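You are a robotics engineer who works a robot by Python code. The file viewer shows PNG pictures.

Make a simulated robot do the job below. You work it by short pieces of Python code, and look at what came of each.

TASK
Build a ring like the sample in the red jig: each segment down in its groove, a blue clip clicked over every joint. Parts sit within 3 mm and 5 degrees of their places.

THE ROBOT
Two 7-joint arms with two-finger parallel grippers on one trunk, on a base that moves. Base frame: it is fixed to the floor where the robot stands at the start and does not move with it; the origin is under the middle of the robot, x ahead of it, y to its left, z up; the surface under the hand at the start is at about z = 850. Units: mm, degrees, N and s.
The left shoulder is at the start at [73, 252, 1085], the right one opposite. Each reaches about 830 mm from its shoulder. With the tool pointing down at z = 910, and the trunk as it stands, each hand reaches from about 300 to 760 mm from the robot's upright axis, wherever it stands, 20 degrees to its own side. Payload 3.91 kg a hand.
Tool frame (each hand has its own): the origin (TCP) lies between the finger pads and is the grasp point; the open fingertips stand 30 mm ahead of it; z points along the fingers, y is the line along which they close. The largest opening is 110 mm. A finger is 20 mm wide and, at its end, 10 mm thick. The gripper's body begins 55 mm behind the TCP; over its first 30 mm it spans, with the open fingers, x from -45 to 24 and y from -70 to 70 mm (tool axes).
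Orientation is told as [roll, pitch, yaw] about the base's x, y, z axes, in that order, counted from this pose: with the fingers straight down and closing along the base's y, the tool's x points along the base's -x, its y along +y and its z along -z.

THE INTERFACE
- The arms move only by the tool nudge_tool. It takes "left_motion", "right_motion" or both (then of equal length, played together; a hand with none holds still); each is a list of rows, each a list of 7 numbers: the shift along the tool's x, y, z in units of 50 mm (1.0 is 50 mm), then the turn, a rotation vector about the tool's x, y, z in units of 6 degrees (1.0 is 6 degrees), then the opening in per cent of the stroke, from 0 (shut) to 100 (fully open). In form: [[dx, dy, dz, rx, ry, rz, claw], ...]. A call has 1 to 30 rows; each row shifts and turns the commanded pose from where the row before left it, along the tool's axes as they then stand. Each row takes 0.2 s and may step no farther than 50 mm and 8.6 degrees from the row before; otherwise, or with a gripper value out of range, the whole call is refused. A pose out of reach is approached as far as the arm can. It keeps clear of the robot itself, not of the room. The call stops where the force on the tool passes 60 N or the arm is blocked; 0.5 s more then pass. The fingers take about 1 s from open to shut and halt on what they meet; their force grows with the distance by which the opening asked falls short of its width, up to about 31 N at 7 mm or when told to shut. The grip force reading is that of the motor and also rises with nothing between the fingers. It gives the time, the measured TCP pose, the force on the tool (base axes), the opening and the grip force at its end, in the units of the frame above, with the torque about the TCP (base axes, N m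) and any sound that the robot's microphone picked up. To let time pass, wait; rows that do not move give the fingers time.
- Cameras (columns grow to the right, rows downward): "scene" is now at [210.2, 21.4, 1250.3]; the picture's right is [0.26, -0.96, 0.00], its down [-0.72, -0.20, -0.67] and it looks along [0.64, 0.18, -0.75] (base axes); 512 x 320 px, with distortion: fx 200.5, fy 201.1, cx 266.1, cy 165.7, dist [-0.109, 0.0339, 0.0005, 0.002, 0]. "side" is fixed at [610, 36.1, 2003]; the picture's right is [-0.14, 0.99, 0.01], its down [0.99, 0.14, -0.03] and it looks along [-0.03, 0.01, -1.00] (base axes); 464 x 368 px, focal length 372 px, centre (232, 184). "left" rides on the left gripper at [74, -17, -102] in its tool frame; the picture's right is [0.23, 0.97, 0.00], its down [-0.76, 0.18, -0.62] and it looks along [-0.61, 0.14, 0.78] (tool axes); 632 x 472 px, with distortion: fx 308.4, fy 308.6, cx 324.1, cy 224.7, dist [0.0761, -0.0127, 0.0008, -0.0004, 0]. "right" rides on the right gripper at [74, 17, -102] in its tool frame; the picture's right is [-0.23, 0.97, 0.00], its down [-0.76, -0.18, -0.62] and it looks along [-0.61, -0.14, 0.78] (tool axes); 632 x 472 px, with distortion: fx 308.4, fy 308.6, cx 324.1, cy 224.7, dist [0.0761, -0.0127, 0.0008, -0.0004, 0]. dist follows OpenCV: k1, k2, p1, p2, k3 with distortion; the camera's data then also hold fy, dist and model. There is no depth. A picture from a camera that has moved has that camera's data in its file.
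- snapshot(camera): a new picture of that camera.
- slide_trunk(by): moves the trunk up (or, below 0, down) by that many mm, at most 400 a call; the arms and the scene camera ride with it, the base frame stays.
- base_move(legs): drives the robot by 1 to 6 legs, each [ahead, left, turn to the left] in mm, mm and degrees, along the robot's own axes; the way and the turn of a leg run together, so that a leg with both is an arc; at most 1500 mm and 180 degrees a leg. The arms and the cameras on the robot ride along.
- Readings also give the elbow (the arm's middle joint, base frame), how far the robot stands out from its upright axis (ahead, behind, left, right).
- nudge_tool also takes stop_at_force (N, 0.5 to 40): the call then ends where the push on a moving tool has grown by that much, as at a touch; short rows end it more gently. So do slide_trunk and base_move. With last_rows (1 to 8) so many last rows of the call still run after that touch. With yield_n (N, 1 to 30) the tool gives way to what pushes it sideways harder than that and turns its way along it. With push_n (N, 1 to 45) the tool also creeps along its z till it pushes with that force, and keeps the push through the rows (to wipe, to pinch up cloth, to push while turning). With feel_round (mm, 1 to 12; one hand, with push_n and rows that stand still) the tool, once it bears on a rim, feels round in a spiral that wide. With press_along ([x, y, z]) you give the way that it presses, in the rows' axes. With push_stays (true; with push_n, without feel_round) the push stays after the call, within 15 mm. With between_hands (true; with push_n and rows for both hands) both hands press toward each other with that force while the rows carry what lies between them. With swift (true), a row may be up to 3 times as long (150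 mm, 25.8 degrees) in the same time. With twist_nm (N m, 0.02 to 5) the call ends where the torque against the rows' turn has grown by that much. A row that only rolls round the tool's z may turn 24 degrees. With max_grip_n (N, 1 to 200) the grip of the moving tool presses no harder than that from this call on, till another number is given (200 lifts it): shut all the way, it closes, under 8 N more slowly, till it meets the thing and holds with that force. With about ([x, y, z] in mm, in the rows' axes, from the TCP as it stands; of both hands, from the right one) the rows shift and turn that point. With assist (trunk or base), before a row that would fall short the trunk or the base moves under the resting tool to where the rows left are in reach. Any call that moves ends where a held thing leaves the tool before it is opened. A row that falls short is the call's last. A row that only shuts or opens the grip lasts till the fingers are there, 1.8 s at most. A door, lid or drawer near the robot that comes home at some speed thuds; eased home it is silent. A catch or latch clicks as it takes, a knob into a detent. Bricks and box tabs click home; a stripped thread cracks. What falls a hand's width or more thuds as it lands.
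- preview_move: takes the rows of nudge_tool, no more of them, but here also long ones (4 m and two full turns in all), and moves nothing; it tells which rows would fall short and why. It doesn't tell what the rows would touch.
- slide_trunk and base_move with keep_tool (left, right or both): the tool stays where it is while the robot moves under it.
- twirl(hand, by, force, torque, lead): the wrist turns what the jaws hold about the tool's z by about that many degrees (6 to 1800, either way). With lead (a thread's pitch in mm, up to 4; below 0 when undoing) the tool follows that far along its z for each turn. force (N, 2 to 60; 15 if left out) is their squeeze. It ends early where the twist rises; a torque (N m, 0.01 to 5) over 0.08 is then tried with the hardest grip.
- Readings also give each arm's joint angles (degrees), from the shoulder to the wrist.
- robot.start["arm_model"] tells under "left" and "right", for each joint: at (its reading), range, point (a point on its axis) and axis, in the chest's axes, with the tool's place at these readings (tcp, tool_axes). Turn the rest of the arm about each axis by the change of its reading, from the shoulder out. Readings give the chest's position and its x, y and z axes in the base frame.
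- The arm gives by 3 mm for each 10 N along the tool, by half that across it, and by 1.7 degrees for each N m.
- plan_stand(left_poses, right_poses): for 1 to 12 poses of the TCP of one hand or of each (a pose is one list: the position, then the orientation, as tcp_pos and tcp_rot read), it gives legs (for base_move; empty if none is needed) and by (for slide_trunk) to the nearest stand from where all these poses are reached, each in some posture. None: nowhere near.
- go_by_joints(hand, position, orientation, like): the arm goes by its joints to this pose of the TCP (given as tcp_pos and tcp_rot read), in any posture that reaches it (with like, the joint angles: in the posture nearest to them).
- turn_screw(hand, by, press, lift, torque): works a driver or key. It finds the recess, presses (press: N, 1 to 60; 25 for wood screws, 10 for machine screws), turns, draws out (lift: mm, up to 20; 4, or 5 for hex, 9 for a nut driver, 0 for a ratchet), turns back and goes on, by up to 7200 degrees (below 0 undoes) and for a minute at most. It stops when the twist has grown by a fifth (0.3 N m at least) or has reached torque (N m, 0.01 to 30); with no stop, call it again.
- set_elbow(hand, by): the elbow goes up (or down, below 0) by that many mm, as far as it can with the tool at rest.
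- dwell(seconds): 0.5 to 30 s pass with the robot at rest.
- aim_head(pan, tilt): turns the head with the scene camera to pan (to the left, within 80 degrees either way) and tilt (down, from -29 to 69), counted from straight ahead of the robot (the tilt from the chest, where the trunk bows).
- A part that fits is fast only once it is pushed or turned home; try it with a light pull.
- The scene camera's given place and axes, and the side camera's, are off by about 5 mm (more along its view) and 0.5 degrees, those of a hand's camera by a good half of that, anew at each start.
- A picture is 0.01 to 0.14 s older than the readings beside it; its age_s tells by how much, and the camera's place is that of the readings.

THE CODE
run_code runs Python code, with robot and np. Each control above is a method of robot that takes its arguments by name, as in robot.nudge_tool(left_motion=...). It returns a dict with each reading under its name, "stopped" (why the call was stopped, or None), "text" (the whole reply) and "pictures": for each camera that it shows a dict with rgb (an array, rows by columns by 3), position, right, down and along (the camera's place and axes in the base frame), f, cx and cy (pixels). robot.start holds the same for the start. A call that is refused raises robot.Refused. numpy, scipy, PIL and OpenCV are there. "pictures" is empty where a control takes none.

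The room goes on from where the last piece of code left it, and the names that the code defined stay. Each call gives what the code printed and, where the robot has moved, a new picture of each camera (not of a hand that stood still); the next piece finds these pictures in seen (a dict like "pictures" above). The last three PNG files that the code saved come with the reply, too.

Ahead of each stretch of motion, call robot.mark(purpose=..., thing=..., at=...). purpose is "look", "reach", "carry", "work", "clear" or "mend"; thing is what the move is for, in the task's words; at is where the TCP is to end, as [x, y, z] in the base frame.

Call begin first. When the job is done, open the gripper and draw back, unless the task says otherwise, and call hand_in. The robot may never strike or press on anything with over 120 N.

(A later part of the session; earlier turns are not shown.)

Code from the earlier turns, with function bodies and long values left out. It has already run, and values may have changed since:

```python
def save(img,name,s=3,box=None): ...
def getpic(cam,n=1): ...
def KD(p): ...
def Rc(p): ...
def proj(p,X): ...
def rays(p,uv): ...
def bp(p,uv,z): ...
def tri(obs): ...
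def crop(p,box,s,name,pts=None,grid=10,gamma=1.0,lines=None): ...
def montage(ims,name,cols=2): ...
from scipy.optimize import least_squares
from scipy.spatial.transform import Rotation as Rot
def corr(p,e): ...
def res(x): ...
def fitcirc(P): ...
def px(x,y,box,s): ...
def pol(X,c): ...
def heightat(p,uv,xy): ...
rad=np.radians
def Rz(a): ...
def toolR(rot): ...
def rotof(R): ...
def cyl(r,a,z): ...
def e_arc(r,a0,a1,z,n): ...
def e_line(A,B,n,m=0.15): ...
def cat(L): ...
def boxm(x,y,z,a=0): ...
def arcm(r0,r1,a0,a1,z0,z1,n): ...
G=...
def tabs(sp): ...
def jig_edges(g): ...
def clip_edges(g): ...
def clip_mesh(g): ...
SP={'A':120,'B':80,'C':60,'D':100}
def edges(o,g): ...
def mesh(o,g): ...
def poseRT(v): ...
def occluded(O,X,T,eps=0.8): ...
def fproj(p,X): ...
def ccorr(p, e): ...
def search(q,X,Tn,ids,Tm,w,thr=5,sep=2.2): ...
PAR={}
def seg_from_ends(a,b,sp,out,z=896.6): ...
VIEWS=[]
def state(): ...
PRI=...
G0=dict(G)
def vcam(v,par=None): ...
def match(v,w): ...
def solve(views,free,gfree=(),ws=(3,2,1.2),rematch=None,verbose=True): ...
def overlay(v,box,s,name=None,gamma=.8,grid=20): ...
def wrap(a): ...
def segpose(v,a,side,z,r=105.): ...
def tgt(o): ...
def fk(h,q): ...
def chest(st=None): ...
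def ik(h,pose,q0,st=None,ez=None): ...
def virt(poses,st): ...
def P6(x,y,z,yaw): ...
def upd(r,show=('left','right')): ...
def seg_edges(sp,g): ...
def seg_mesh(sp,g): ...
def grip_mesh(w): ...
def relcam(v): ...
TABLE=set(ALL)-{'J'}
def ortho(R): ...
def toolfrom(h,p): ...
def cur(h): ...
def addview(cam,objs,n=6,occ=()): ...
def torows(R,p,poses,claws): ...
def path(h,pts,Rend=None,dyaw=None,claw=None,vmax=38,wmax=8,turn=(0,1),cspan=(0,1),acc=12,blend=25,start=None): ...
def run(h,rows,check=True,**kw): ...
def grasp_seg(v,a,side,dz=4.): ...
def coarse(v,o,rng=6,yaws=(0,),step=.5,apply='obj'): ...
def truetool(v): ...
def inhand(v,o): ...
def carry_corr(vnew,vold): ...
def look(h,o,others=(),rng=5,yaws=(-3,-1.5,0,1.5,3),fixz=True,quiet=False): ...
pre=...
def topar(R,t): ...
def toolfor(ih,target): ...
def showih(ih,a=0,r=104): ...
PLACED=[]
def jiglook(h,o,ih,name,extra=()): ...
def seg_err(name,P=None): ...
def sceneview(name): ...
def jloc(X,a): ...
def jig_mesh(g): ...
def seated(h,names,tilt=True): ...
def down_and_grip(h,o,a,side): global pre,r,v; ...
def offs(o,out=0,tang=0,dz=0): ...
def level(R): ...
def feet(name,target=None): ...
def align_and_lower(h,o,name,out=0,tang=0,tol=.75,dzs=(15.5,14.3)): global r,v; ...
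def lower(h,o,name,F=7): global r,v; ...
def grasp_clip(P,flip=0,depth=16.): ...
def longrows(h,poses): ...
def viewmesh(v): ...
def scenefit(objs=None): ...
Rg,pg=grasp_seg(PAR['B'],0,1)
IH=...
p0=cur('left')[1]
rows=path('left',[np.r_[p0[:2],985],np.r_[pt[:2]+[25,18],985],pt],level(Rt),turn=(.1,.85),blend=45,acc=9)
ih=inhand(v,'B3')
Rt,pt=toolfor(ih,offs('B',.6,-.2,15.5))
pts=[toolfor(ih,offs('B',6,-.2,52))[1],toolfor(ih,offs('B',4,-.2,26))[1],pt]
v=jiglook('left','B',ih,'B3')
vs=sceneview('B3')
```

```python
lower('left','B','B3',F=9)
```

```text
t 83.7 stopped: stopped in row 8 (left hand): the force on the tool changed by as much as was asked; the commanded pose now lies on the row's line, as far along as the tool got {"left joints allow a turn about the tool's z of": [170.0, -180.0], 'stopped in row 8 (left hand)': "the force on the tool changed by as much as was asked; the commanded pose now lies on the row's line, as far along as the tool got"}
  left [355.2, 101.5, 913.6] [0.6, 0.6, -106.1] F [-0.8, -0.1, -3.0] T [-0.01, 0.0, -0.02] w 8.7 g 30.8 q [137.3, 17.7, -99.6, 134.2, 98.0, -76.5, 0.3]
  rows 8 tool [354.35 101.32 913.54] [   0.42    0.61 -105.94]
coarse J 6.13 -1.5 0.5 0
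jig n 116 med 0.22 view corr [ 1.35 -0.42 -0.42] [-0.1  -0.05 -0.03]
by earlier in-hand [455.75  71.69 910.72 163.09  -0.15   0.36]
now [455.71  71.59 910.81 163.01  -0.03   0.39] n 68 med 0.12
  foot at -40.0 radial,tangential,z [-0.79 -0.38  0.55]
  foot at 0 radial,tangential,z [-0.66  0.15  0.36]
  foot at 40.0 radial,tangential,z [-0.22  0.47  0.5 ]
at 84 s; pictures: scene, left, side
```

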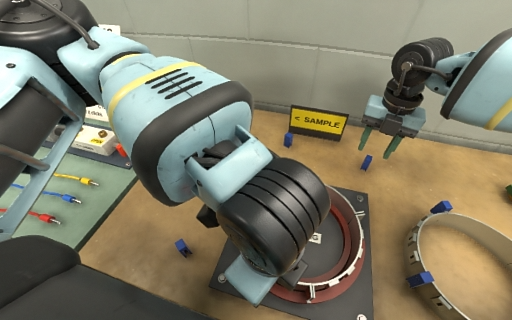

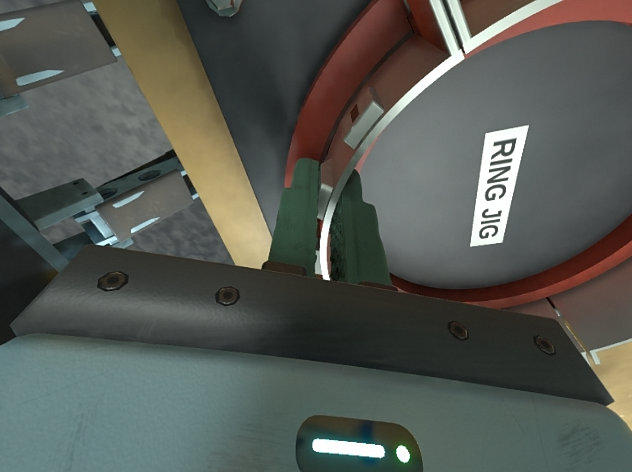

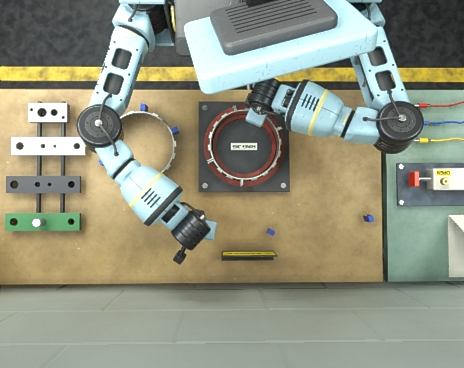

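```python
PAR['Bp']=PAR['B3'].copy();PLACED.append('Bp');p0=cur('left')[1]
robot.mark(purpose='clear',thing='ring segment with three tabs',at=np.r_[p0[:2],970].round(1).tolist())
r=run('left',[[0,0,.02,0,0,0,0]]+[[0,0,0,0,0,0,c] for c in(12,26,40)],check=False)
v=seated('left',['Bp','Ap'])
def both(L,Rr):
    a=longrows('left',L);b=longrows('right',Rr);Z=[[0]*6+[40]]
    return a,b,Z
a,b,Z=both([P6(355,101,975,-106),P6(620,478,945,24)],[P6(703,-31,904,176),P6(703,-31,985,176),P6(349,26,985,203),P6(349,26,935,203),P6(349,26,985,203),P6(334,267,975,148),P6(334,267,904,148),P6(334,267,985,148),P6(519,-25,985,123),P6(519,-25,935,123)])
print(len(a),robot.preview_move(left_motion=a+Z*len(b),right_motion=Z*len(a)+b)['text'])
a,b,Z=both([P6(355,101,975,-106),P6(620,478,945,24)],[P6(703,-31,904,176),P6(703,-31,985,176),P6(349,26,985,203),P6(349,26,935,203),P6(349,26,985,203),P6(380,150,985,260),P6(334,267,975,328),P6(334,267,904,328),P6(334,267,985,328),P6(519,-25,985,303),P6(519,-25,935,303)])
print(len(a),robot.preview_move(left_motion=a+Z*len(b),right_motion=Z*len(a)+b)['text'])
a,b,Z=both([P6(355,101,975,-106),P6(620,478,945,24),P6(620,478,904,24),P6(571,78,985,3),P6(571,78,935,3),P6(702,188,970,-105),P6(702,188,904,-105),P6(392,169,985,-237),P6(392,169,935,-237)],[P6(560,-300,1020,176)])
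print(len(b),robot.preview_move(left_motion=Z*len(b)+a,right_motion=b+Z*len(a))['text'])
```

```text
t 85.2 stopped: None {'left_mean force': [-0.04, 0.03, 0.11], 'right_mean force': [-0.09, -0.12, -0.22], "left joints allow a turn about the tool's z of": [170.0, -180.0]}
  left [355.4, 101.4, 909.6] [0.6, 0.6, -106.1] F [0.0, -0.2, -0.5] T [0.02, -0.01, 0.0] w 43.6 g 0.1 q [137.0, 17.6, -99.8, 134.2, 97.5, -76.4, 0.3]
  rows 4 tool [354.35 100.61 911.81] [   0.45    0.49 -106.08]
coarse J 5.67 -1.5 -0.5 0
left jig n 142 med 0.21
coarse Bp 7.44 0.5 0.0 0
coarse Ap 8.78 0.0 0.0 -1
Bp [456.38  71.63 910.24 163.05   0.11   0.06] 102 med 0.12
  foot at -40.0 radial,tangential,z [-0.98 -0.61  0.29]
  foot at 0 radial,tangential,z [-1.    0.1   0.39]
  foot at 40.0 radial,tangential,z [-0.55  0.67  0.55]
Ap [455.82  72.19 909.62  63.13  -0.04   0.12] 19 med 0.12
  foot at -60.0 radial,tangential,z [ 0.26 -0.14 -0.17]
  foot at 0 radial,tangential,z [ 0.08 -0.34 -0.33]
  foot at 60.0 radial,tangential,z [-0.18 -0.28 -0.28]
4 right hand would fall short: row 10, 11, 12, 13 (row 10: the arm would meet the robot's body; short by 81.0 mm and 19.0 degrees; another posture of the arm reaches the last pose; with assist the robot looks for a place from which the rows are in reach)
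4 right hand would fall short: row 11, 12, 13, 14, 15 (row 11: the arm would meet the robot's body; short by 4.0 mm and 2.0 degrees; another posture of the arm reaches the last pose; with assist the robot looks for a place from which the rows are in reach)
1 every row is in reach
at 85 s; pictures: scene, left, side
```

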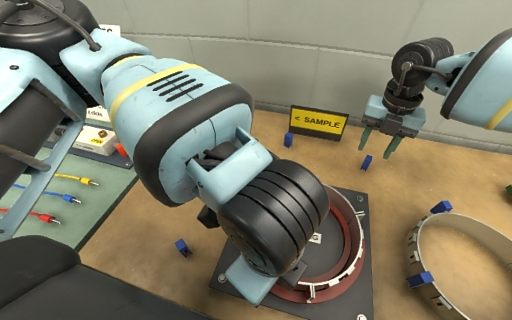

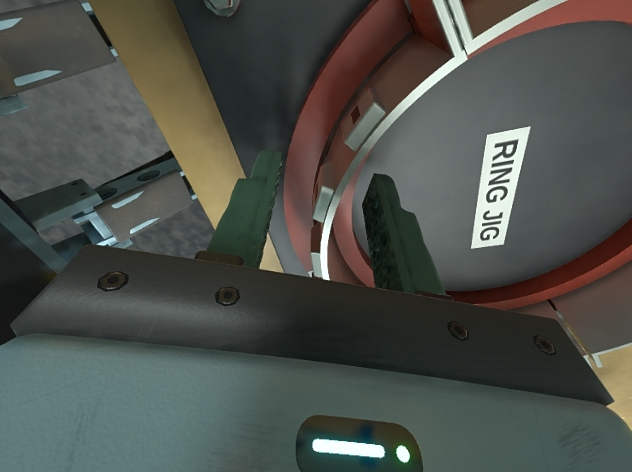

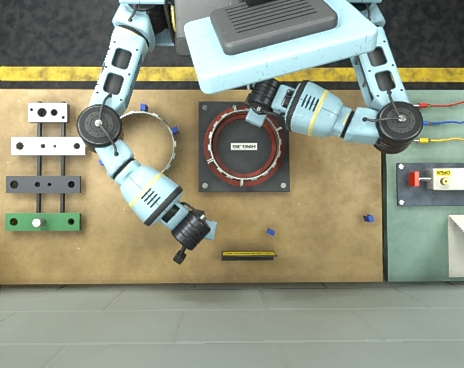

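```python
def longrows(h,poses):
    R,p=cur(h);e=rotof(R);rows=[]
    for q in poses:
        de=np.array(q[3:])-e;n=max(1,int(np.ceil(abs(de[2])/60)));p0=p.copy()
        for i in range(1,n+1):
            R2=toolR(e+de*i/n);p2=p0+(np.array(q[:3])-p0)*i/n
            rows.append([*(R.T@(p2-p)/50),*(Rot.from_matrix(R.T@R2).as_rotvec(degrees=True)/6),40]);R,p=R2,p2
        e=np.array(q[3:],float)
    return np.array(rows).tolist()
Z=[[0]*6+[40]]
for tau in(10,14,18):
    d=20*np.sin(rad(tau));x,y=334+d*.85,267-d*.53
    a=longrows('left',[P6(355,101,972,-106),[x,y,972,0,tau,-32],[x,y,942,0,tau,-32],[x,y,904,0,tau,-32],[x,y,985,0,tau,-32],[522,-29,985,0,tau,-57],[522,-29,935,0,tau,-57]])
    b=longrows('right',[P6(703,-31,904,176),P6(703,-31,985,176),P6(349,26,985,203),P6(349,26,935,203),P6(349,26,985,203),P6(520,-330,1020,176)])
    print(tau,len(a),robot.preview_move(left_motion=a[:4]+Z*len(b)+a[4:],right_motion=Z*4+b+Z*len(a[4:]))['text'])
```

```text
10 8 every row is in reach
14 8 left hand would fall short: row 13 (row 13: the arm would meet the robot's body; short by 26.0 mm and 2.0 degrees; another posture of the arm reaches the last pose; with assist the robot looks for a place from which the rows are in reach)
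18 8 left hand would fall short: row 13, 14 (row 13: the arm would meet the robot's body; short by 26.0 mm and 2.0 degrees; the last pose is in reach with the trunk moved by 50.0 mm; with assist the robot looks for a place from which the rows are in reach)
at 85 s; pictures: scene, side
```

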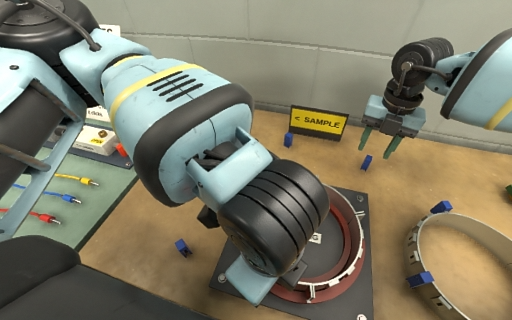

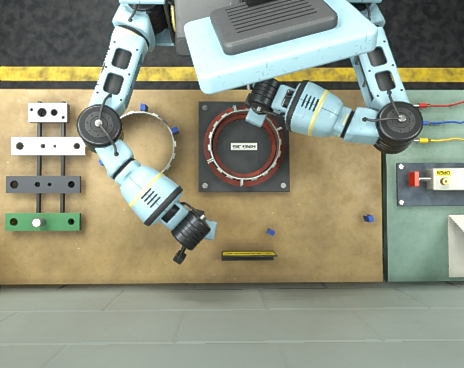

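```python
b=longrows('right',[P6(520,-330,1020,176)])
def tl(name,L):
    a=longrows('left',[P6(355,101,972,-106)]+L);print(name,len(a),robot.preview_move(left_motion=Z+a,right_motion=b+Z*len(a))['text'][:150])
for tau in(6,8,10,12):
    d=20*np.sin(rad(tau));x,y=334+d*.85,267-d*.53
    pick=[[x,y,972,0,tau,-32],[x,y,942,0,tau,-32],[x,y,904,0,tau,-32],[x,y,980,0,tau,-32]]
    tl('k1-J1 %d'%tau,pick+[[430,120,980,0,tau,-45],[522,-29,978,0,tau,-57],[522,-29,930,0,tau,-57],[522,-40,930,0,tau,-57],[522,-40,978,0,tau,-57],[522,-55,978,0,tau,-57]])
tl('k1-J0',pick+[[574,78,980,0,12,3],[574,78,930,0,12,3],[574,50,980,0,12,3]])
tl('k3-J1',[P6(702,188,970,-105),P6(702,188,904,-105),P6(519,-25,980,-57),P6(519,-25,930,-57),P6(519,-45,980,-57),P6(519,-65,980,-57)])
tl('k3-J2',[P6(702,188,970,-105),P6(702,188,904,-105),P6(349,26,980,-157),P6(349,26,930,-157),P6(340,10,980,-157)])
```

```text
k1-J1 6 12 left hand would fall short: row 6, 7, 13 (row 6: joint 4 at its end (1 is at the shoulder); short by 39.0 mm and 0.0 degrees; another posture of the a
k1-J1 8 12 left hand would fall short: row 13 (row 13: the arm would meet the robot's body; short by 15.0 mm and 0.0 degrees; the last pose is in reach with the 
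k1-J1 10 12 left hand would fall short: row 13 (row 13: the arm would meet the robot's body; short by 16.0 mm and 0.0 degrees; the last pose is in reach with the 
k1-J1 12 12 left hand would fall short: row 12, 13 (row 12: the arm would meet the robot's body; short by 37.0 mm and 0.0 degrees; no clear posture reaches the la
k1-J0 9 every row is in reach
k3-J1 7 every row is in reach
k3-J2 6 every row is in reach
at 85 s; pictures: scene, side
```

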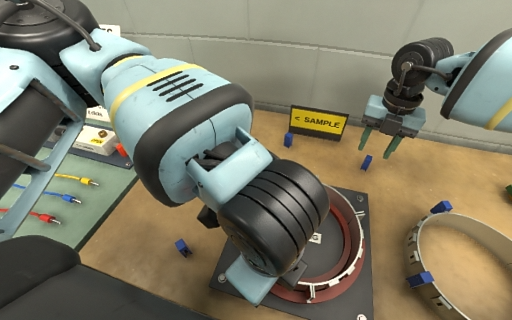

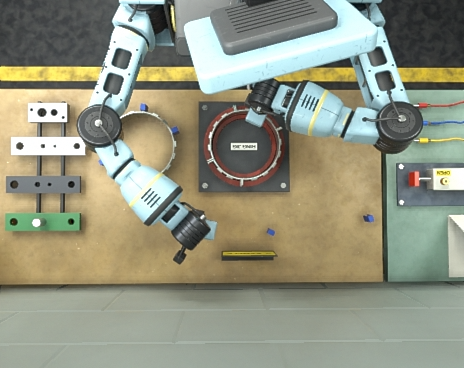

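```python
def grasp_clip(P,tau=0,depth=16.):
    R=toolR([0,tau,wrap(P[3])]);return R,np.r_[P[:2],P[2]-(depth-10)]-20*R[:,2]
Rg,pg=grasp_clip(PAR['k1'],10);p0=cur('left')[1]
robot.mark(purpose='reach',thing='blue clip near the robot',at=pg.round(1).tolist())
r=run('left',path('left',[np.r_[p0[:2],975],np.r_[pg[:2],975],pg+[0,0,42]],Rg,claw=45,turn=(.17,.85),blend=22))
PAR['k1a']=PAR['k1'].copy();vk1=look('left','k1a',rng=8,yaws=(-6,-3,0,3,6))
vk4=look('right','k4a',rng=5,yaws=(-3,0,3))
montage([overlay(vk1,(280,90,380,220),7),overlay(vk4,(280,90,380,220),7)],'a.png')
vs=scenefit();overlay(vs,(225,165,380,315),8,'b.png')
```

```text
t 88.7 stopped: None {"left joints allow a turn about the tool's z of": [220.0, -130.0]}
  left [336.4, 266.0, 947.3] [0.2, 10.1, -32.5] F [-0.1, -0.4, 0.5] T [-0.01, -0.01, 0.0] w 49.7 g 0.1 q [149.1, 49.0, -108.6, 142.3, 111.5, -84.9, 47.3]
  rows 16 tool [337.01 263.97 947.55] [  0.19  10.11 -32.46]
coarse k1a 3.61 -5.600000000000001 -2.600000000000003 6
look 48 k1a [329.69 264.73 888.91 -24.19] n 28 med 0.19
coarse k4a 4.9 0.9999999999999964 -2.0000000000000018 0
look 49 k4a [701.74 -31.22 891.01 172.24] n 45 med 0.24
scene jig n 365 med 0.12
Ds [ 455.73   71.57  909.74 -107.16   -0.     -0.  ] 74 med 0.11
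  foot at -50.0 radial,tangential,z [ 0.04 -0.01  0.  ]
  foot at 0 radial,tangential,z [ 0.48 -0.25  0.  ]
  foot at 50.0 radial,tangential,z [ 0.57 -0.74 -0.  ]
Cs [454.81  72.7  909.74 -26.3    0.     0.  ] 21 med 0.11
  foot at -30.0 radial,tangential,z [-0.88  0.62 -0.  ]
  foot at 0 radial,tangential,z [-0.92  1.1  -0.  ]
  foot at 30.0 radial,tangential,z [-0.71  1.53 -0.  ]
As [456.5   73.25 909.74  63.25   0.    -0.  ] 31 med 0.11
  foot at -60.0 radial,tangential,z [1.02 1.2  0.  ]
  foot at 0 radial,tangential,z [ 1.43 -0.22  0.  ]
  foot at 60.0 radial,tangential,z [ 0.41 -1.28  0.  ]
Bs [456.46  72.08 909.74 163.01  -0.    -0.  ] 39 med 0.11
  foot at -40.0 radial,tangential,z [-0.54 -1.03  0.  ]
  foot at 0 radial,tangential,z [-0.9  -0.51  0.  ]
  foot at 40.0 radial,tangential,z [-0.83  0.12  0.  ]
at 89 s; pictures: scene, left, side, a.png, b.png
```

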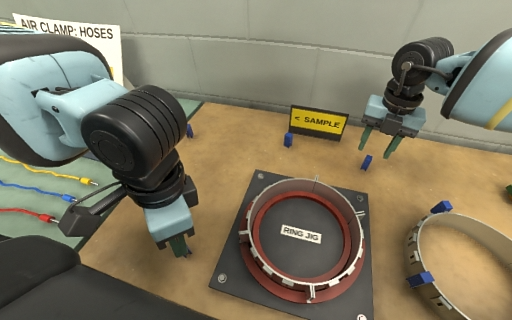

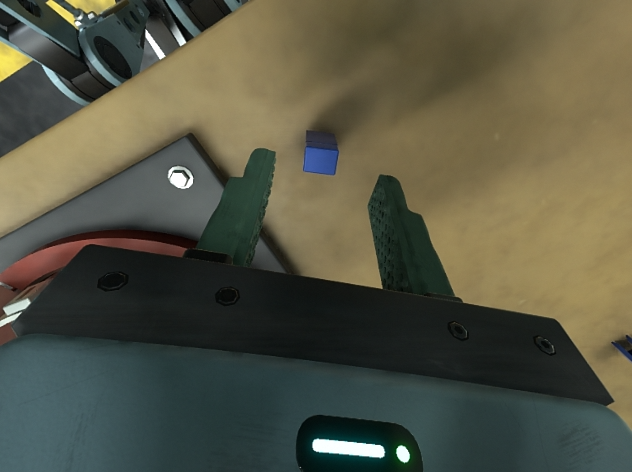

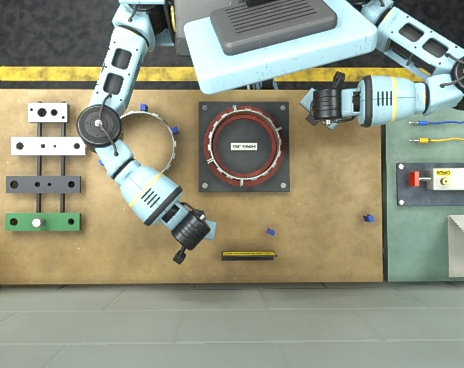

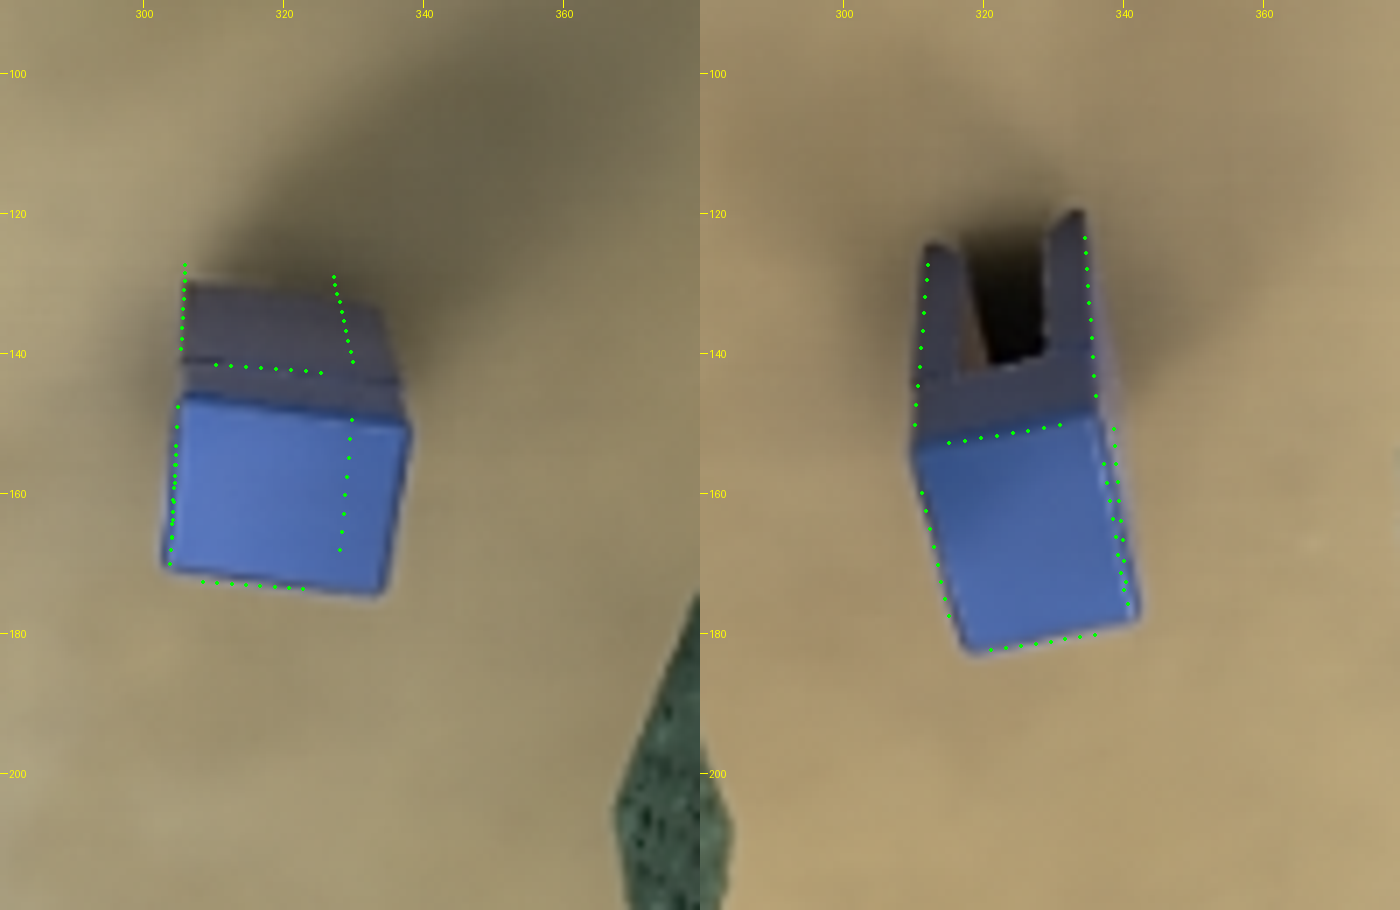

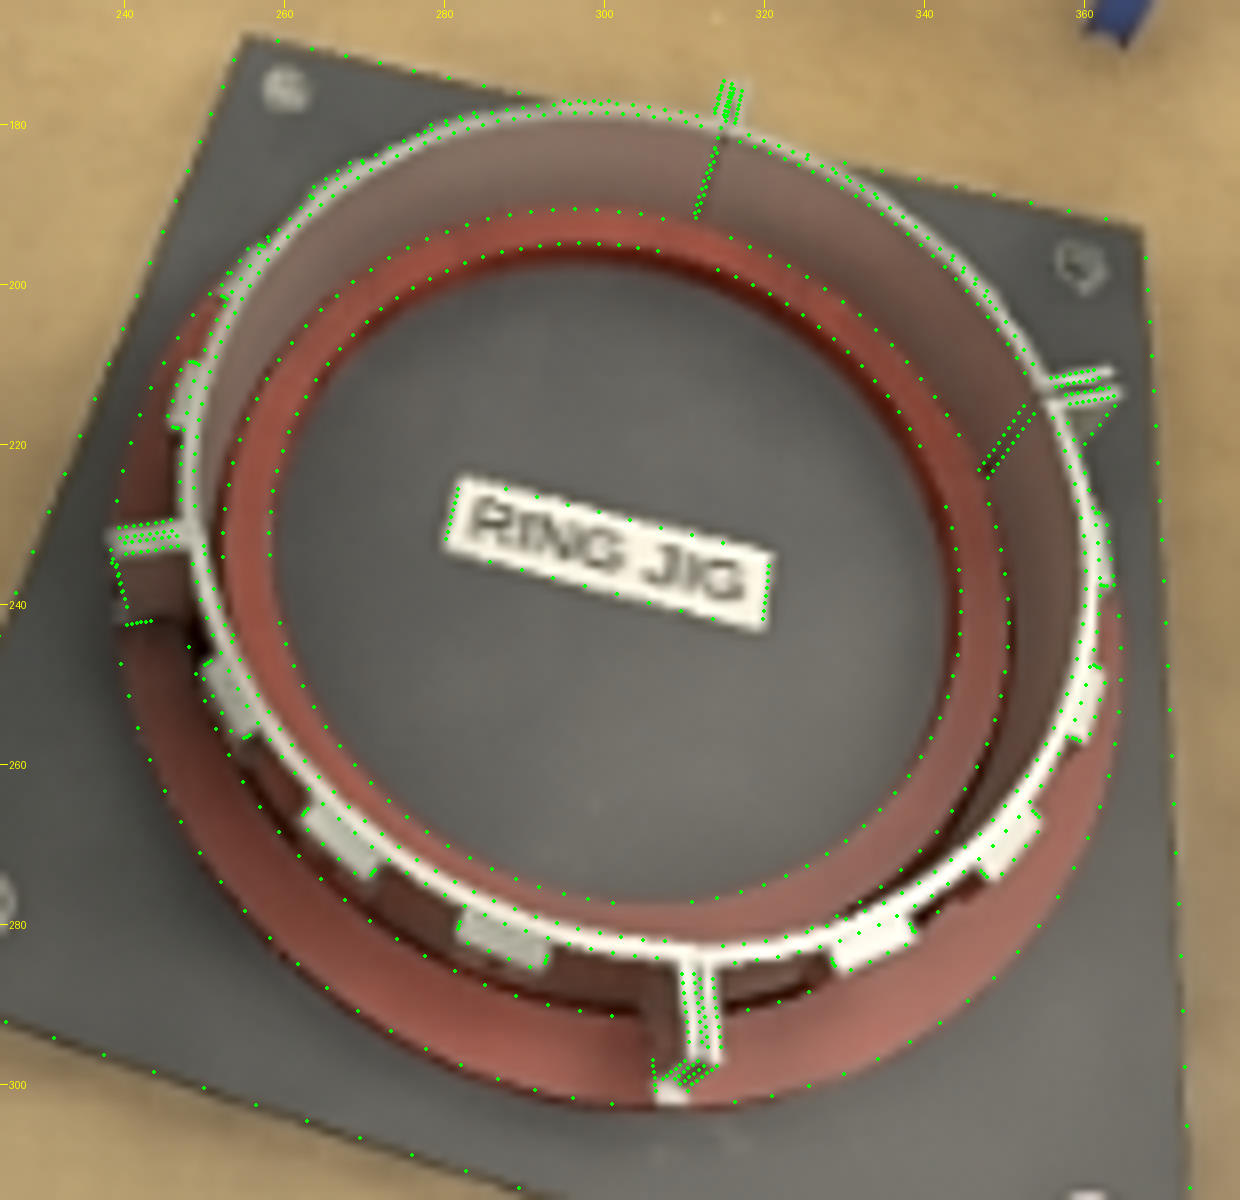

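```python
for k,x in dict(sw=3.5,kt=11.).items(): G[k]=x;G0[k]=x
def clip_edges(g):
    kx,ky,kh=g['kx'],g['ky'],g['kh']
    c=[np.array([i*kx,j*ky,0]) for i,j in[(1,1),(1,-1),(-1,-1),(-1,1)]]
    L=[e_line(c[i-1],c[i],8,.2) for i in range(4)]+[e_line(p,p-[0,0,kh],14,.1) for p in c]
    L+=[e_line([-kx,s*g['sw'],-g['kt']],[-kx,s*g['sw'],-kh+7],8,.15) for s in(-1,1)]+[e_line([-kx,-g['sw'],-g['kt']],[-kx,g['sw'],-g['kt']],5,.25)]
    L+=[e_line([-kx,s*(ky-1.1),-kh],[-kx,s*(ky-.7),-kh],2,0) for s in(-1,1)]
    return cat(L)
PAR['k4a'][3]=175.9;PAR['k1a']=np.array([331.5,265.5,889.7,66.]);coarse(vk1,'k1a',rng=4,yaws=(-3,0,3));coarse(vk4,'k4a',rng=2)
for o in('k1a','k4a'): PAR[o][2]=889.7;PRI[o]=(PAR[o].copy(),[30,30,.7,30])
solve([vk1,vk4],['k1a','k4a'],['kx','ky','sw','kt','kh'],ws=(2.5,2,1.5))
for o in('k1a','k4a'): PRI.pop(o)
montage([overlay(vk1,(290,110,360,195),9),overlay(vk4,(290,110,360,195),9)],'a.png')
# the sample's clip, from the close view
PAR['kS']=np.array([607.,-192,909.5,22.]);vv=dict(VIEWS[7]);vv['objs']=['kS'];vv['fixed']=True
q=vcam(vv);T4=bp(q,[px(*p,(0,50),5.2) for p in[(203,523),(368,497),(462,618),(305,643)]],909.4);print(T4,[np.linalg.norm(T4[i]-T4[i-1]) for i in range(4)])
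rim=[(10,262),(100,352),(200,460),(400,700),(450,810),(480,960),(455,1080),(380,1170),(180,1243),(20,1256)]
Pm=bp(q,[px(*p,(0,50),5.2) for p in rim],898.3);s=least_squares(lambda c:np.linalg.norm(Pm[:,:2]-c,axis=1)-101.83,[505,-237]);print(s.x,s.fun,pol(T4,s.x))
```

```text
coarse k1a 4.71 0.5 1.0 0
coarse k4a 4.72 0.5 -0.5 0
k1a [331.93 266.11 889.6   63.01] +- [0.24 0.12 0.67 1.25]
k4a [701.59 -31.36 889.83 174.52] +- [0.32 0.14 0.63 0.7 ]
{'kx': (9.41, 0.09), 'ky': (7.35, 0.06), 'sw': (3.43, 0.12), 'kt': (10.96, 0.52), 'kh': (41.07, 0.1)}
view 48 left [0. 0. 0. 0. 0. 0.] {'k1a': 44} med 0.26
view 49 right [0. 0. 0. 0. 0. 0.] {'k4a': 78} med 0.14
[[ 598.19 -189.23  909.4 ]
 [ 614.8  -182.59  909.4 ]
 [ 620.07 -195.67  909.4 ]
 [ 603.39 -202.43  909.4 ]] [np.float64(14.185167978042898), np.float64(17.8914205274532), np.float64(14.103379494144297), np.float64(17.99942253783784)]
[ 502.47 -236.21] [ 1.27  0.05 -1.06  0.12 -0.38 -0.45  0.08  0.76  0.12 -0.22] [[106.62  26.14 909.4 ]
 [124.47  25.52 909.4 ]
 [124.39  19.02 909.4 ]
 [106.42  18.51 909.4 ]]
at 89 s; pictures: a.png
```

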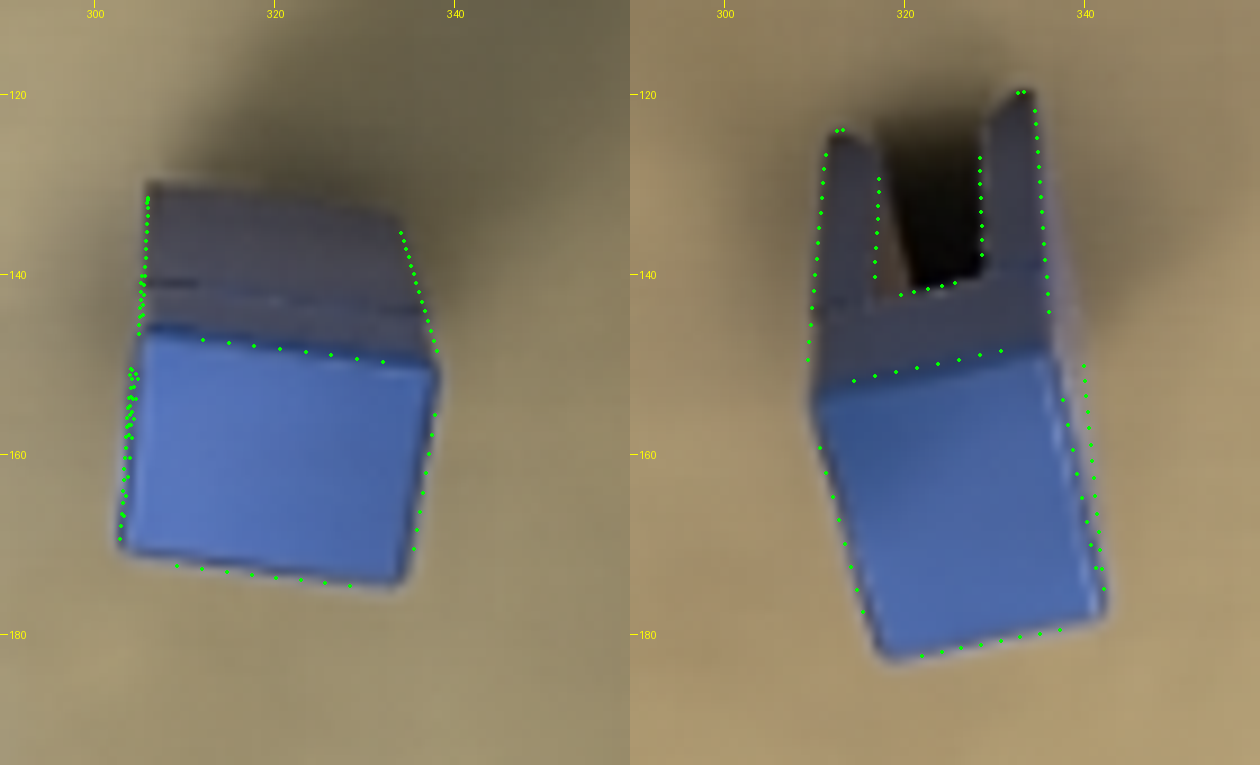

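```python
G['kx']=9.3;G['ky']=7.3
def grip_mesh(w):
    T=[boxm((-45,22.5),(-72,72),(-85,-55))]
    for s in(-1,1): T+=[boxm((-11,11),(s*(w/2-.7),s*(w/2+12)),(0,30.7)),boxm((-13,13),(s*(w/2-.7),s*(w/2+17)),(-60,12))]
    return np.vstack(T)
def clip_grip(h,o,tau=0,dx=0.,depth=16.):
    global pre,v,r
    def gp():
        Rg,pg=grasp_clip(PAR[o],tau,depth);return Rg,pg+Rz(PAR[o][3])@[dx,0,0]
    Rg,pg=gp()
    r=run(h,path(h,[pg+[0,0,18],pg],Rg,vmax=10,acc=6,turn=(0,.6)),stop_at_force=5)
    v=look(h,o);Rg,pg=gp();Rn,pn=truetool(v);err=Rg.T@(pg-pn);print('err',err,rotof(Rn),rotof(Rg))
    pre=inhand(v,o)
    if v['med']<.35 and len(v['r'])>40 and np.abs(err).max()<3 and not r['stopped']:
        e=err[1]/50 if abs(err[1])>1.2 else 0
        r=run(h,[[0,e,0,0,0,0,30]]+[[0,0,0,0,0,0,c] for c in(21,17,13.5,10,0,0)],check=False)
        n=o[:2]+'b';PAR[n]=np.r_[PAR[o],0,0]
        v=look(h,n,rng=2.4);ih=inhand(v,n);print(showih(pre,0,0),showih(ih,0,0));return ih
robot.mark(purpose='reach',thing='blue clip',at=grasp_clip(PAR['k4a'])[1].round(1).tolist())
IH=clip_grip('right','k4a',dx=.8)
montage([overlay(v,(280,110,370,230),7),crop(v['p'],(280,110,370,230),7,None,gamma=.5)],'a.png')
```

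```text
t 90.7 stopped: None {"right joints allow a turn about the tool's z of": [110.0, -230.0]}
  right [699.9, -29.0, 903.1] [0.3, 0.0, 174.7] F [0.9, 0.0, 0.2] T [0.05, 0.03, 0.01] w 50.3 g 0.0 q [129.5, 20.8, -103.9, 70.4, -78.6, 83.0, 61.2]
  rows 6 tool [699.86 -30.52 903.68] [  0.31  -0.05 174.65]
coarse k4a 4.48 -0.20000000000000284 0.9999999999999964 0
look 51 k4a [701.86 -30.66 890.7  174.89] n 84 med 0.17
err [ 1.2  -0.04 -1.02] [  0.31  -0.05 174.65] [  0.     0.   174.89]
t 92.9 stopped: None {'left_mean force': [0.16, 0.07, -0.05], 'right_mean force': [-0.21, 0.06, -0.13], "right joints allow a turn about the tool's z of": [110.0, -230.0]}
  right [699.9, -29.0, 903.1] [0.3, 0.0, 174.7] F [0.5, 0.4, 0.1] T [0.02, -0.01, 0.0] w 14.3 g 31.5 q [129.5, 20.8, -103.9, 70.4, -78.6, 83.0, 61.2]
  rows 7 tool [699.88 -30.49 903.67] [  0.3   -0.05 174.64]
coarse k4b 4.19 4.440892098500626e-16 -0.5999999999999996 1.5
look 52 k4b [701.98 -31.   890.78 174.44  -0.1   -0.35] n 62 med 0.10
(array([ 2.02, -0.12, 12.98]), array([ 0.25, -0.31,  0.06])) (array([ 2.15,  0.24, 12.89]), array([-0.2 , -0.41, -0.3 ]))
at 93 s; pictures: scene, right, side, a.png
```

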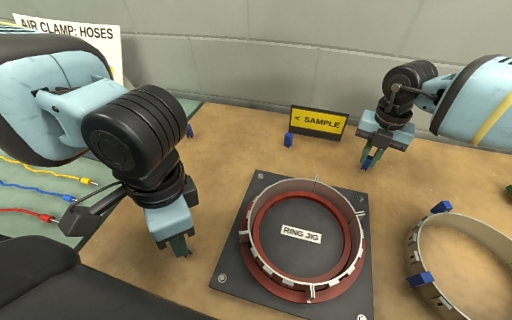

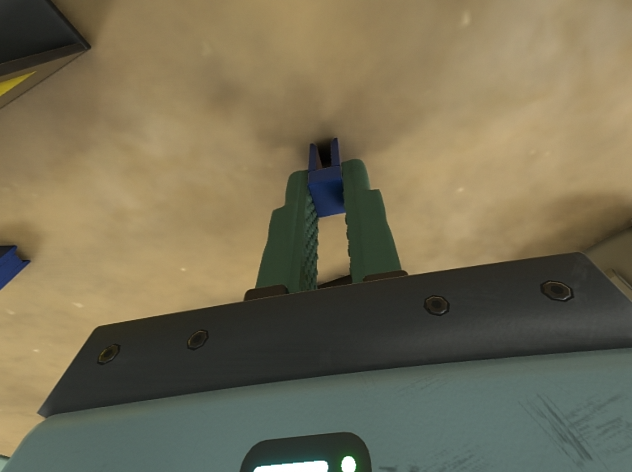

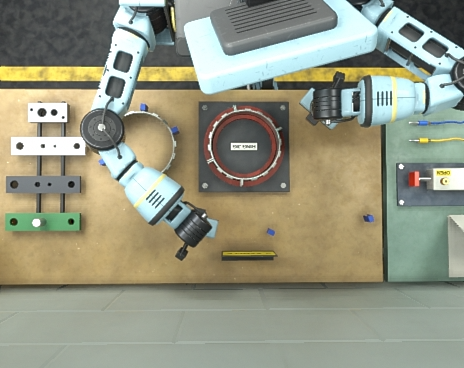

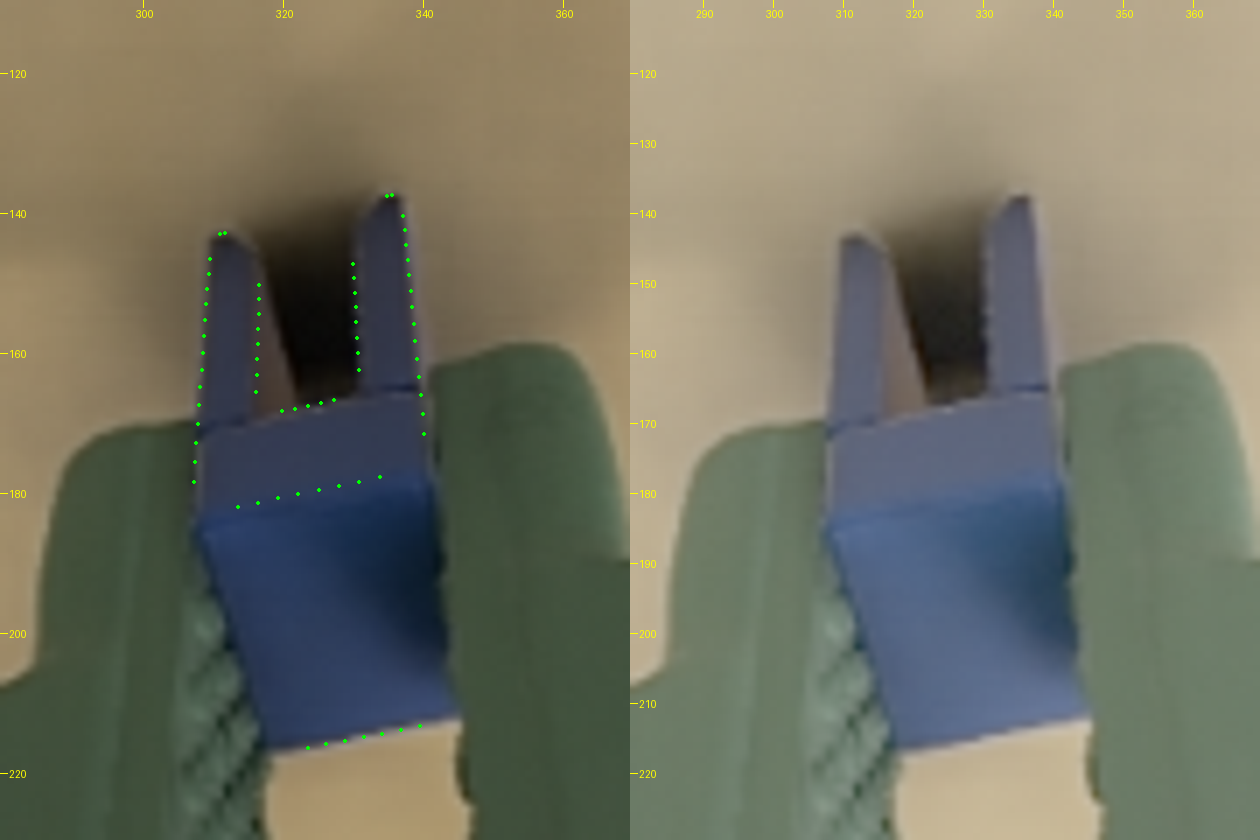

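```python
JOINT={0:('Cp','Ap',0),1:('Dp','Cp',-60),2:('Bp','Dp',-160),3:('Ap','Bp',120)}
RCLIP=115.5
def joint_nom(j,out=0,dz=0):
    J=PAR['J'];a=J[3]+JOINT[j][2];return np.r_[J[:2]+cyl(RCLIP+out,a,0)[:2],tgt('A')[2]+G['kt']+dz,a]
def joint_meas(j,out=0,dz=0,show=False):
    a,b,_=JOINT[j];N=joint_nom(j);Rn,tn=poseRT(N);E=[]
    for n,s in((a,1),(b,-1)):
        R,t=poseRT(PAR[n]);E.append(Rn.T@(R@cyl(RCLIP,s*SP[n[0]]/2,0)+t+[0,0,G['kt']]-tn))
    if show: print('flanges (radial,tang,z)',E[0],E[1],'gap',round(E[1][1]-E[0][1],2))
    return np.r_[tn+Rn@[max(E[0][0],E[1][0])+out,(E[0][1]+E[1][1])/2,(E[0][2]+E[1][2])/2+dz],N[3]]
def clip_err(name,j):
    R,t=poseRT(PAR[name]);Rn,tn=poseRT(joint_meas(j));b=np.array([0,0,-G['kh']])
    top=Rn.T@(t-tn);foot=Rn.T@(R@b+t-tn)-b;print('clip top',top,'foot',foot,'yaw',round(wrap(PAR[name][3]-joint_nom(j)[3]),2));return top,foot
def jointlook(h,j,ih,name,refit=True):
    R,t=cur(h);PAR[name]=topar(R@ih[0],R@ih[1]+t)
    v=addview(h,['J'],occ=[name]+PLACED);coarse(v,'J',rng=5,apply='view');solve([v],[],ws=(4,2.5,1.5),verbose=False)
    print('jig n',len(v['r']),'med %.2f'%np.median(np.abs(v['r'])),'view corr',PAR['v%d'%v['id']][:3]@Rc(v['p']))
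    R,t=truetool(v);PAR[name]=topar(R@ih[0],R@ih[1]+t);segs=list(JOINT[j][:2])
    v['fixed']=True;v['objs']=segs;v['occ']=['J',name]+PLACED
    for n in segs: PRI[n]=(np.r_[PAR[n][:2],tgt('A')[2],PAR[n][3],0,0],[1.,1.,.3,.6,.15,.15]);PAR[n]=PRI[n][0].copy();coarse(v,n,rng=1.5)
    solve([v],segs,ws=(3,2,1.5),verbose=False);print('segs n',len(v['r']),'med %.2f'%np.median(np.abs(v['r'])))
    for n in segs: PRI.pop(n)
    joint_meas(j,show=True)
    if refit:
        v['objs']=[name];PRI[name]=(PAR[name].copy(),[.7,.7,.7,.5,.5,1.]);solve([v],[name],ws=(3,2,1.5),verbose=False);PRI.pop(name)
        print('clip n',len(v['r']),'med %.2f'%np.median(np.abs(v['r'])),showih(inhand(v,name),0,0))
    v['objs']=['J',name]+segs;v['err']=clip_err(name,j);return v
TABLE.discard('k4')
Rt,pt=toolfor(IH,joint_nom(2,1,41));p0=cur('right')[1];print(pt,rotof(Rt))
robot.mark(purpose='carry',thing='blue clip',at=toolfor(IH,joint_nom(2))[1].round(1).tolist())
r=run('right',path('right',[np.r_[p0[:2],990],np.r_[pt[:2]+[25,-4],990],pt],level(Rt),turn=(.1,.85),blend=50,acc=9))
if r:
    v=jointlook('right',2,IH,'k4c')
    montage([overlay(v,(250,60,400,230),5),crop(v['p'],(280,90,370,192),8.3,None,gamma=.6)],'a.png')
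```

```text
[346.27  25.71 974.58] [   0.41    0.3  -156.63]
t 96.6 stopped: None {"right joints allow a turn about the tool's z of": [80.0, -140.0]}
  right [343.8, 29.9, 974.9] [-0.1, 0.1, -156.7] F [-0.3, 0.9, -1.0] T [-0.01, 0.01, 0.01] w 14.3 g 30.7 q [144.8, 16.3, -92.2, 133.3, -69.9, 77.7, 99.1]
  rows 16 tool [343.35  28.33 974.92] [  -0.1     0.24 -156.67]
coarse J 4.88 -3.5 0.0 0
jig n 120 med 0.14 view corr [ 3.45 -0.11  0.72]
coarse Bp 5.66 0.0 1.0 0
coarse Dp 7.02 0.5 -0.5 0
segs n 179 med 0.11
flanges (radial,tang,z) [-0.76  0.06  0.28] [0.19 0.15 0.19] gap 0.09
clip n 74 med 0.18 (array([ 2.07,  0.17, 13.01]), array([-0.22, -0.43, -0.33]))
clip top [-0.64 -2.42 41.65] foot [-0.6  -2.78 41.65] yaw -0.12
at 97 s; pictures: scene, right, side, a.png
```

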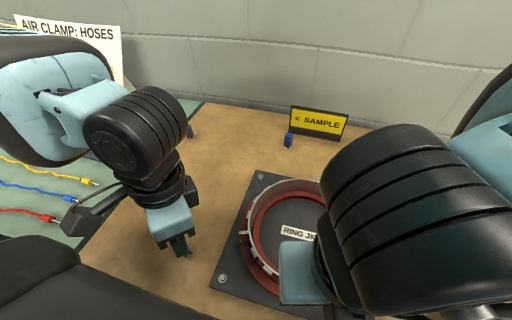

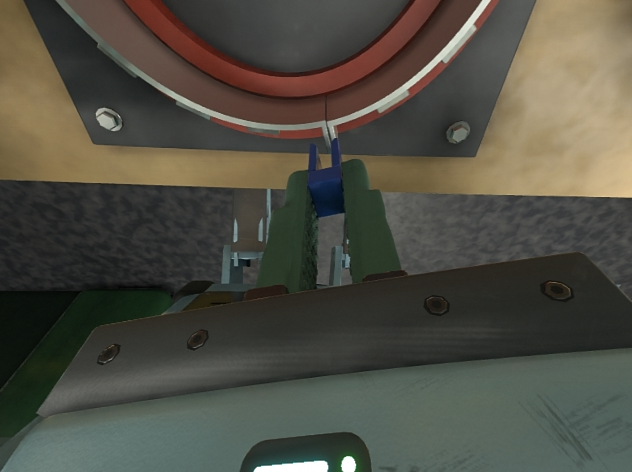

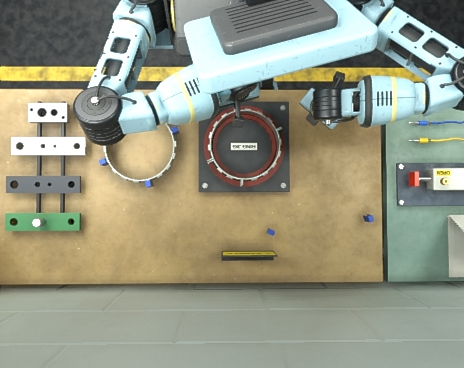

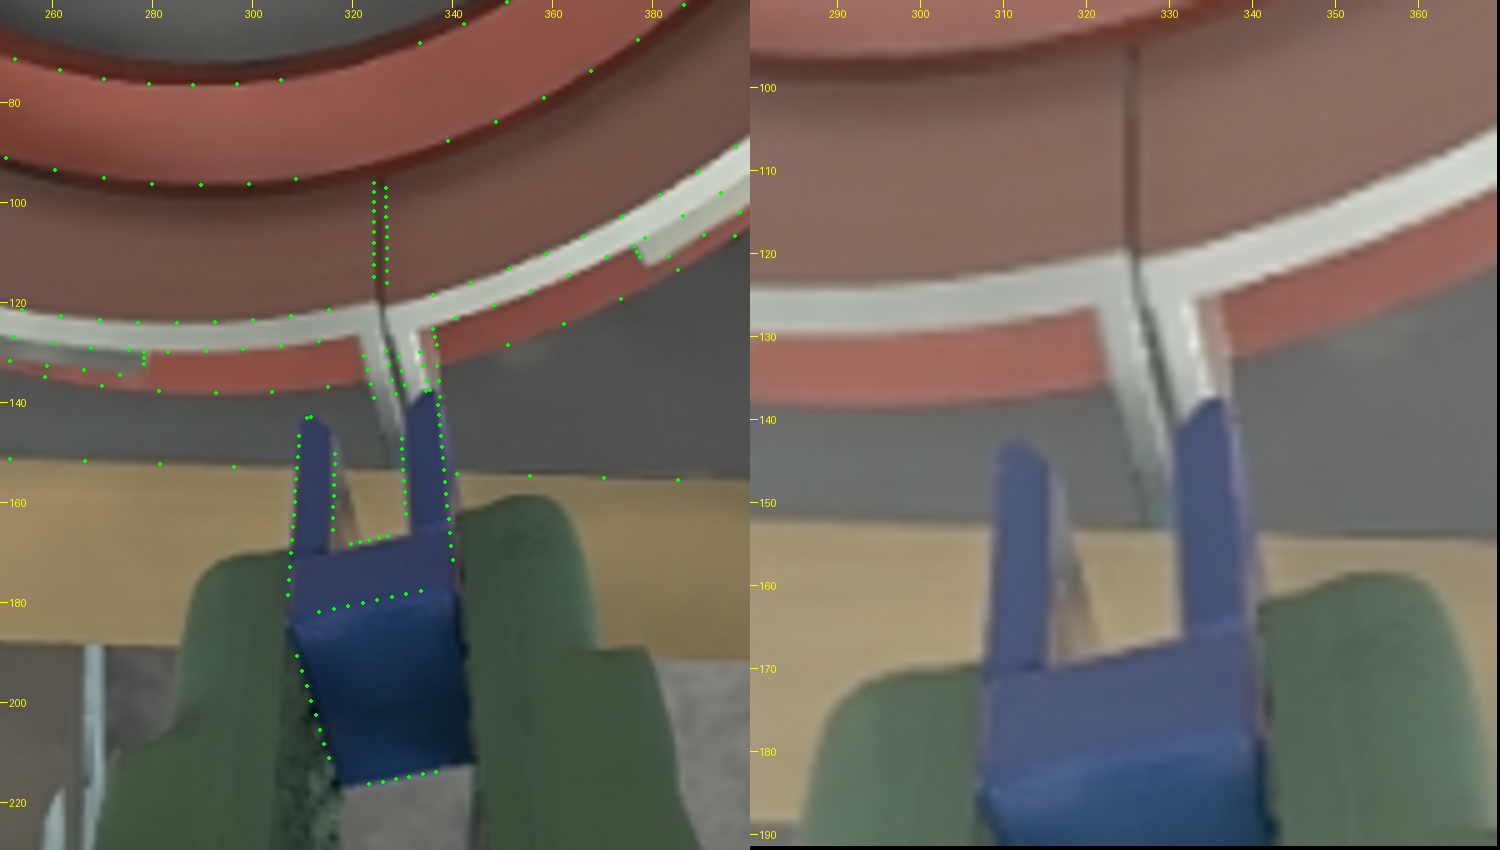

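```python
def clip_align(h,j,name,dzs=(34,32.5)):
    global v,r
    for dz in dzs:
        ih=inhand(v,name);Rt,pt=toolfor(ih,joint_meas(j,1.2,dz))
        r=run(h,path(h,[pt],Rt,start=truetool(v),vmax=4,acc=3),stop_at_force=8)
        v=jointlook(h,j,ih,name);top,foot=v['err']
        if r['stopped']: return False
        if abs(foot[1])<1.1 and -.2<foot[0]<2.8: return True
    return False
def clip_slide(h,j,name,F=10,end=-2):
    global v,r
    ih=inhand(v,name);R0,p0=truetool(v);top,foot=v['err'];Rn=Rz(joint_nom(j)[3])
    pts=[p0+Rn@[0,-foot[1]*.6,22-top[2]],p0+Rn@[.3-top[0],-top[1],10-top[2]],p0+Rn@[.3-top[0],-top[1],end-top[2]]]
    r=run(h,path(h,pts,R0,start=(R0,p0),vmax=4,acc=3,blend=4),stop_at_force=F)
    v=jointlook(h,j,ih,name)
if clip_align('right',2,'k4c'): clip_slide('right',2,'k4c')
montage([overlay(v,(250,90,400,260),5),crop(v['p'],(280,120,370,222),8.3,None,gamma=.6)],'a.png')
```

```text
t 97.8 stopped: None {"right joints allow a turn about the tool's z of": [80.0, -140.0]}
  right [344.8, 24.3, 967.1] [0.4, 0.1, -156.6] F [0.0, 0.1, -1.3] T [0.01, 0.0, 0.01] w 14.3 g 31.1 q [144.2, 16.7, -93.3, 134.2, -71.0, 77.6, 99.3]
  rows 4 tool [345.32  23.94 968.59] [   0.37    0.08 -156.66]
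coarse J 4.77 -3.0 0.5 0
jig n 118 med 0.18 view corr [ 2.79 -0.57 -0.65]
coarse Bp 5.82 0.0 0.5 0
coarse Dp 7.04 0.0 0.0 0
segs n 172 med 0.13
flanges (radial,tang,z) [-0.9   0.    0.52] [ 0.05 -0.01  0.29] gap -0.01
clip n 71 med 0.21 (array([ 2.09,  0.19, 12.98]), array([-0.22, -0.47, -0.11]))
clip top [ 0.23  2.76 33.82] foot [ 0.23  2.65 33.82] yaw -0.03
t 98.8 stopped: None {"right joints allow a turn about the tool's z of": [80.0, -140.0]}
  right [344.1, 27.7, 965.5] [0.4, 0.1, -156.7] F [-0.1, -0.5, -0.8] T [0.01, 0.02, 0.01] w 14.3 g 30.8 q [144.1, 16.1, -93.4, 134.1, -71.3, 77.4, 99.8]
  rows 3 tool [343.58  24.91 966.74] [   0.38    0.11 -156.63]
coarse J 5.03 -3.0 -0.5 0
jig n 117 med 0.16 view corr [ 2.6   0.58 -0.35]
coarse Bp 5.71 0.0 0.0 0
coarse Dp 6.98 0.0 0.0 0
segs n 168 med 0.10
flanges (radial,tang,z) [-0.76  0.17  0.25] [0.08 0.08 0.31] gap -0.09
clip n 74 med 0.16 (array([ 2.14,  0.18, 12.93]), array([-0.21, -0.38, -0.26]))
clip top [ 1.08  0.02 32.43] foot [ 1.16  0.04 32.43] yaw -0.02
t 101.5 stopped: stopped in row 10 (right hand): the force on the tool changed by as much as was asked; the commanded pose now lies on the row's line, as far along as the tool got {"right joints allow a turn about the tool's z of": [80.0, -270.0], 'heard': 'snap', 'stopped in row 10 (right hand)': "the force on the tool changed by as much as was asked; the commanded pose now lies on the row's line, as far along as the tool got"}
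  right [344.4, 27.5, 935.6] [0.3, 0.0, -156.6] F [0.4, -0.6, -0.6] T [0.02, 0.12, 0.04] w 14.3 g 30.8 q [141.1, 15.1, -97.1, 134.8, -76.8, 75.4, 101.3]
  rows 10 tool [345.35  26.26 936.59] [   0.23    0.03 -156.6 ]
coarse J 4.83 -2.5 0.0 0
jig n 95 med 0.19 view corr [ 2.85  0.38 -0.11]
coarse Bp 5.5 0.0 0.5 0
coarse Dp 7.01 -0.5 0.0 0
segs n 146 med 0.12
flanges (radial,tang,z) [-0.66  0.21  0.16] [ 0.41 -0.2   0.55] gap -0.41
clip n 43 med 0.36 (array([ 1.87,  0.15, 13.08]), array([-0.14, -0.51, -0.  ]))
clip top [-1.05 -0.13  2.42] foot [-1.02 -0.29  2.42] yaw 0.06
at 102 s; pictures: scene, right, side, a.png
```

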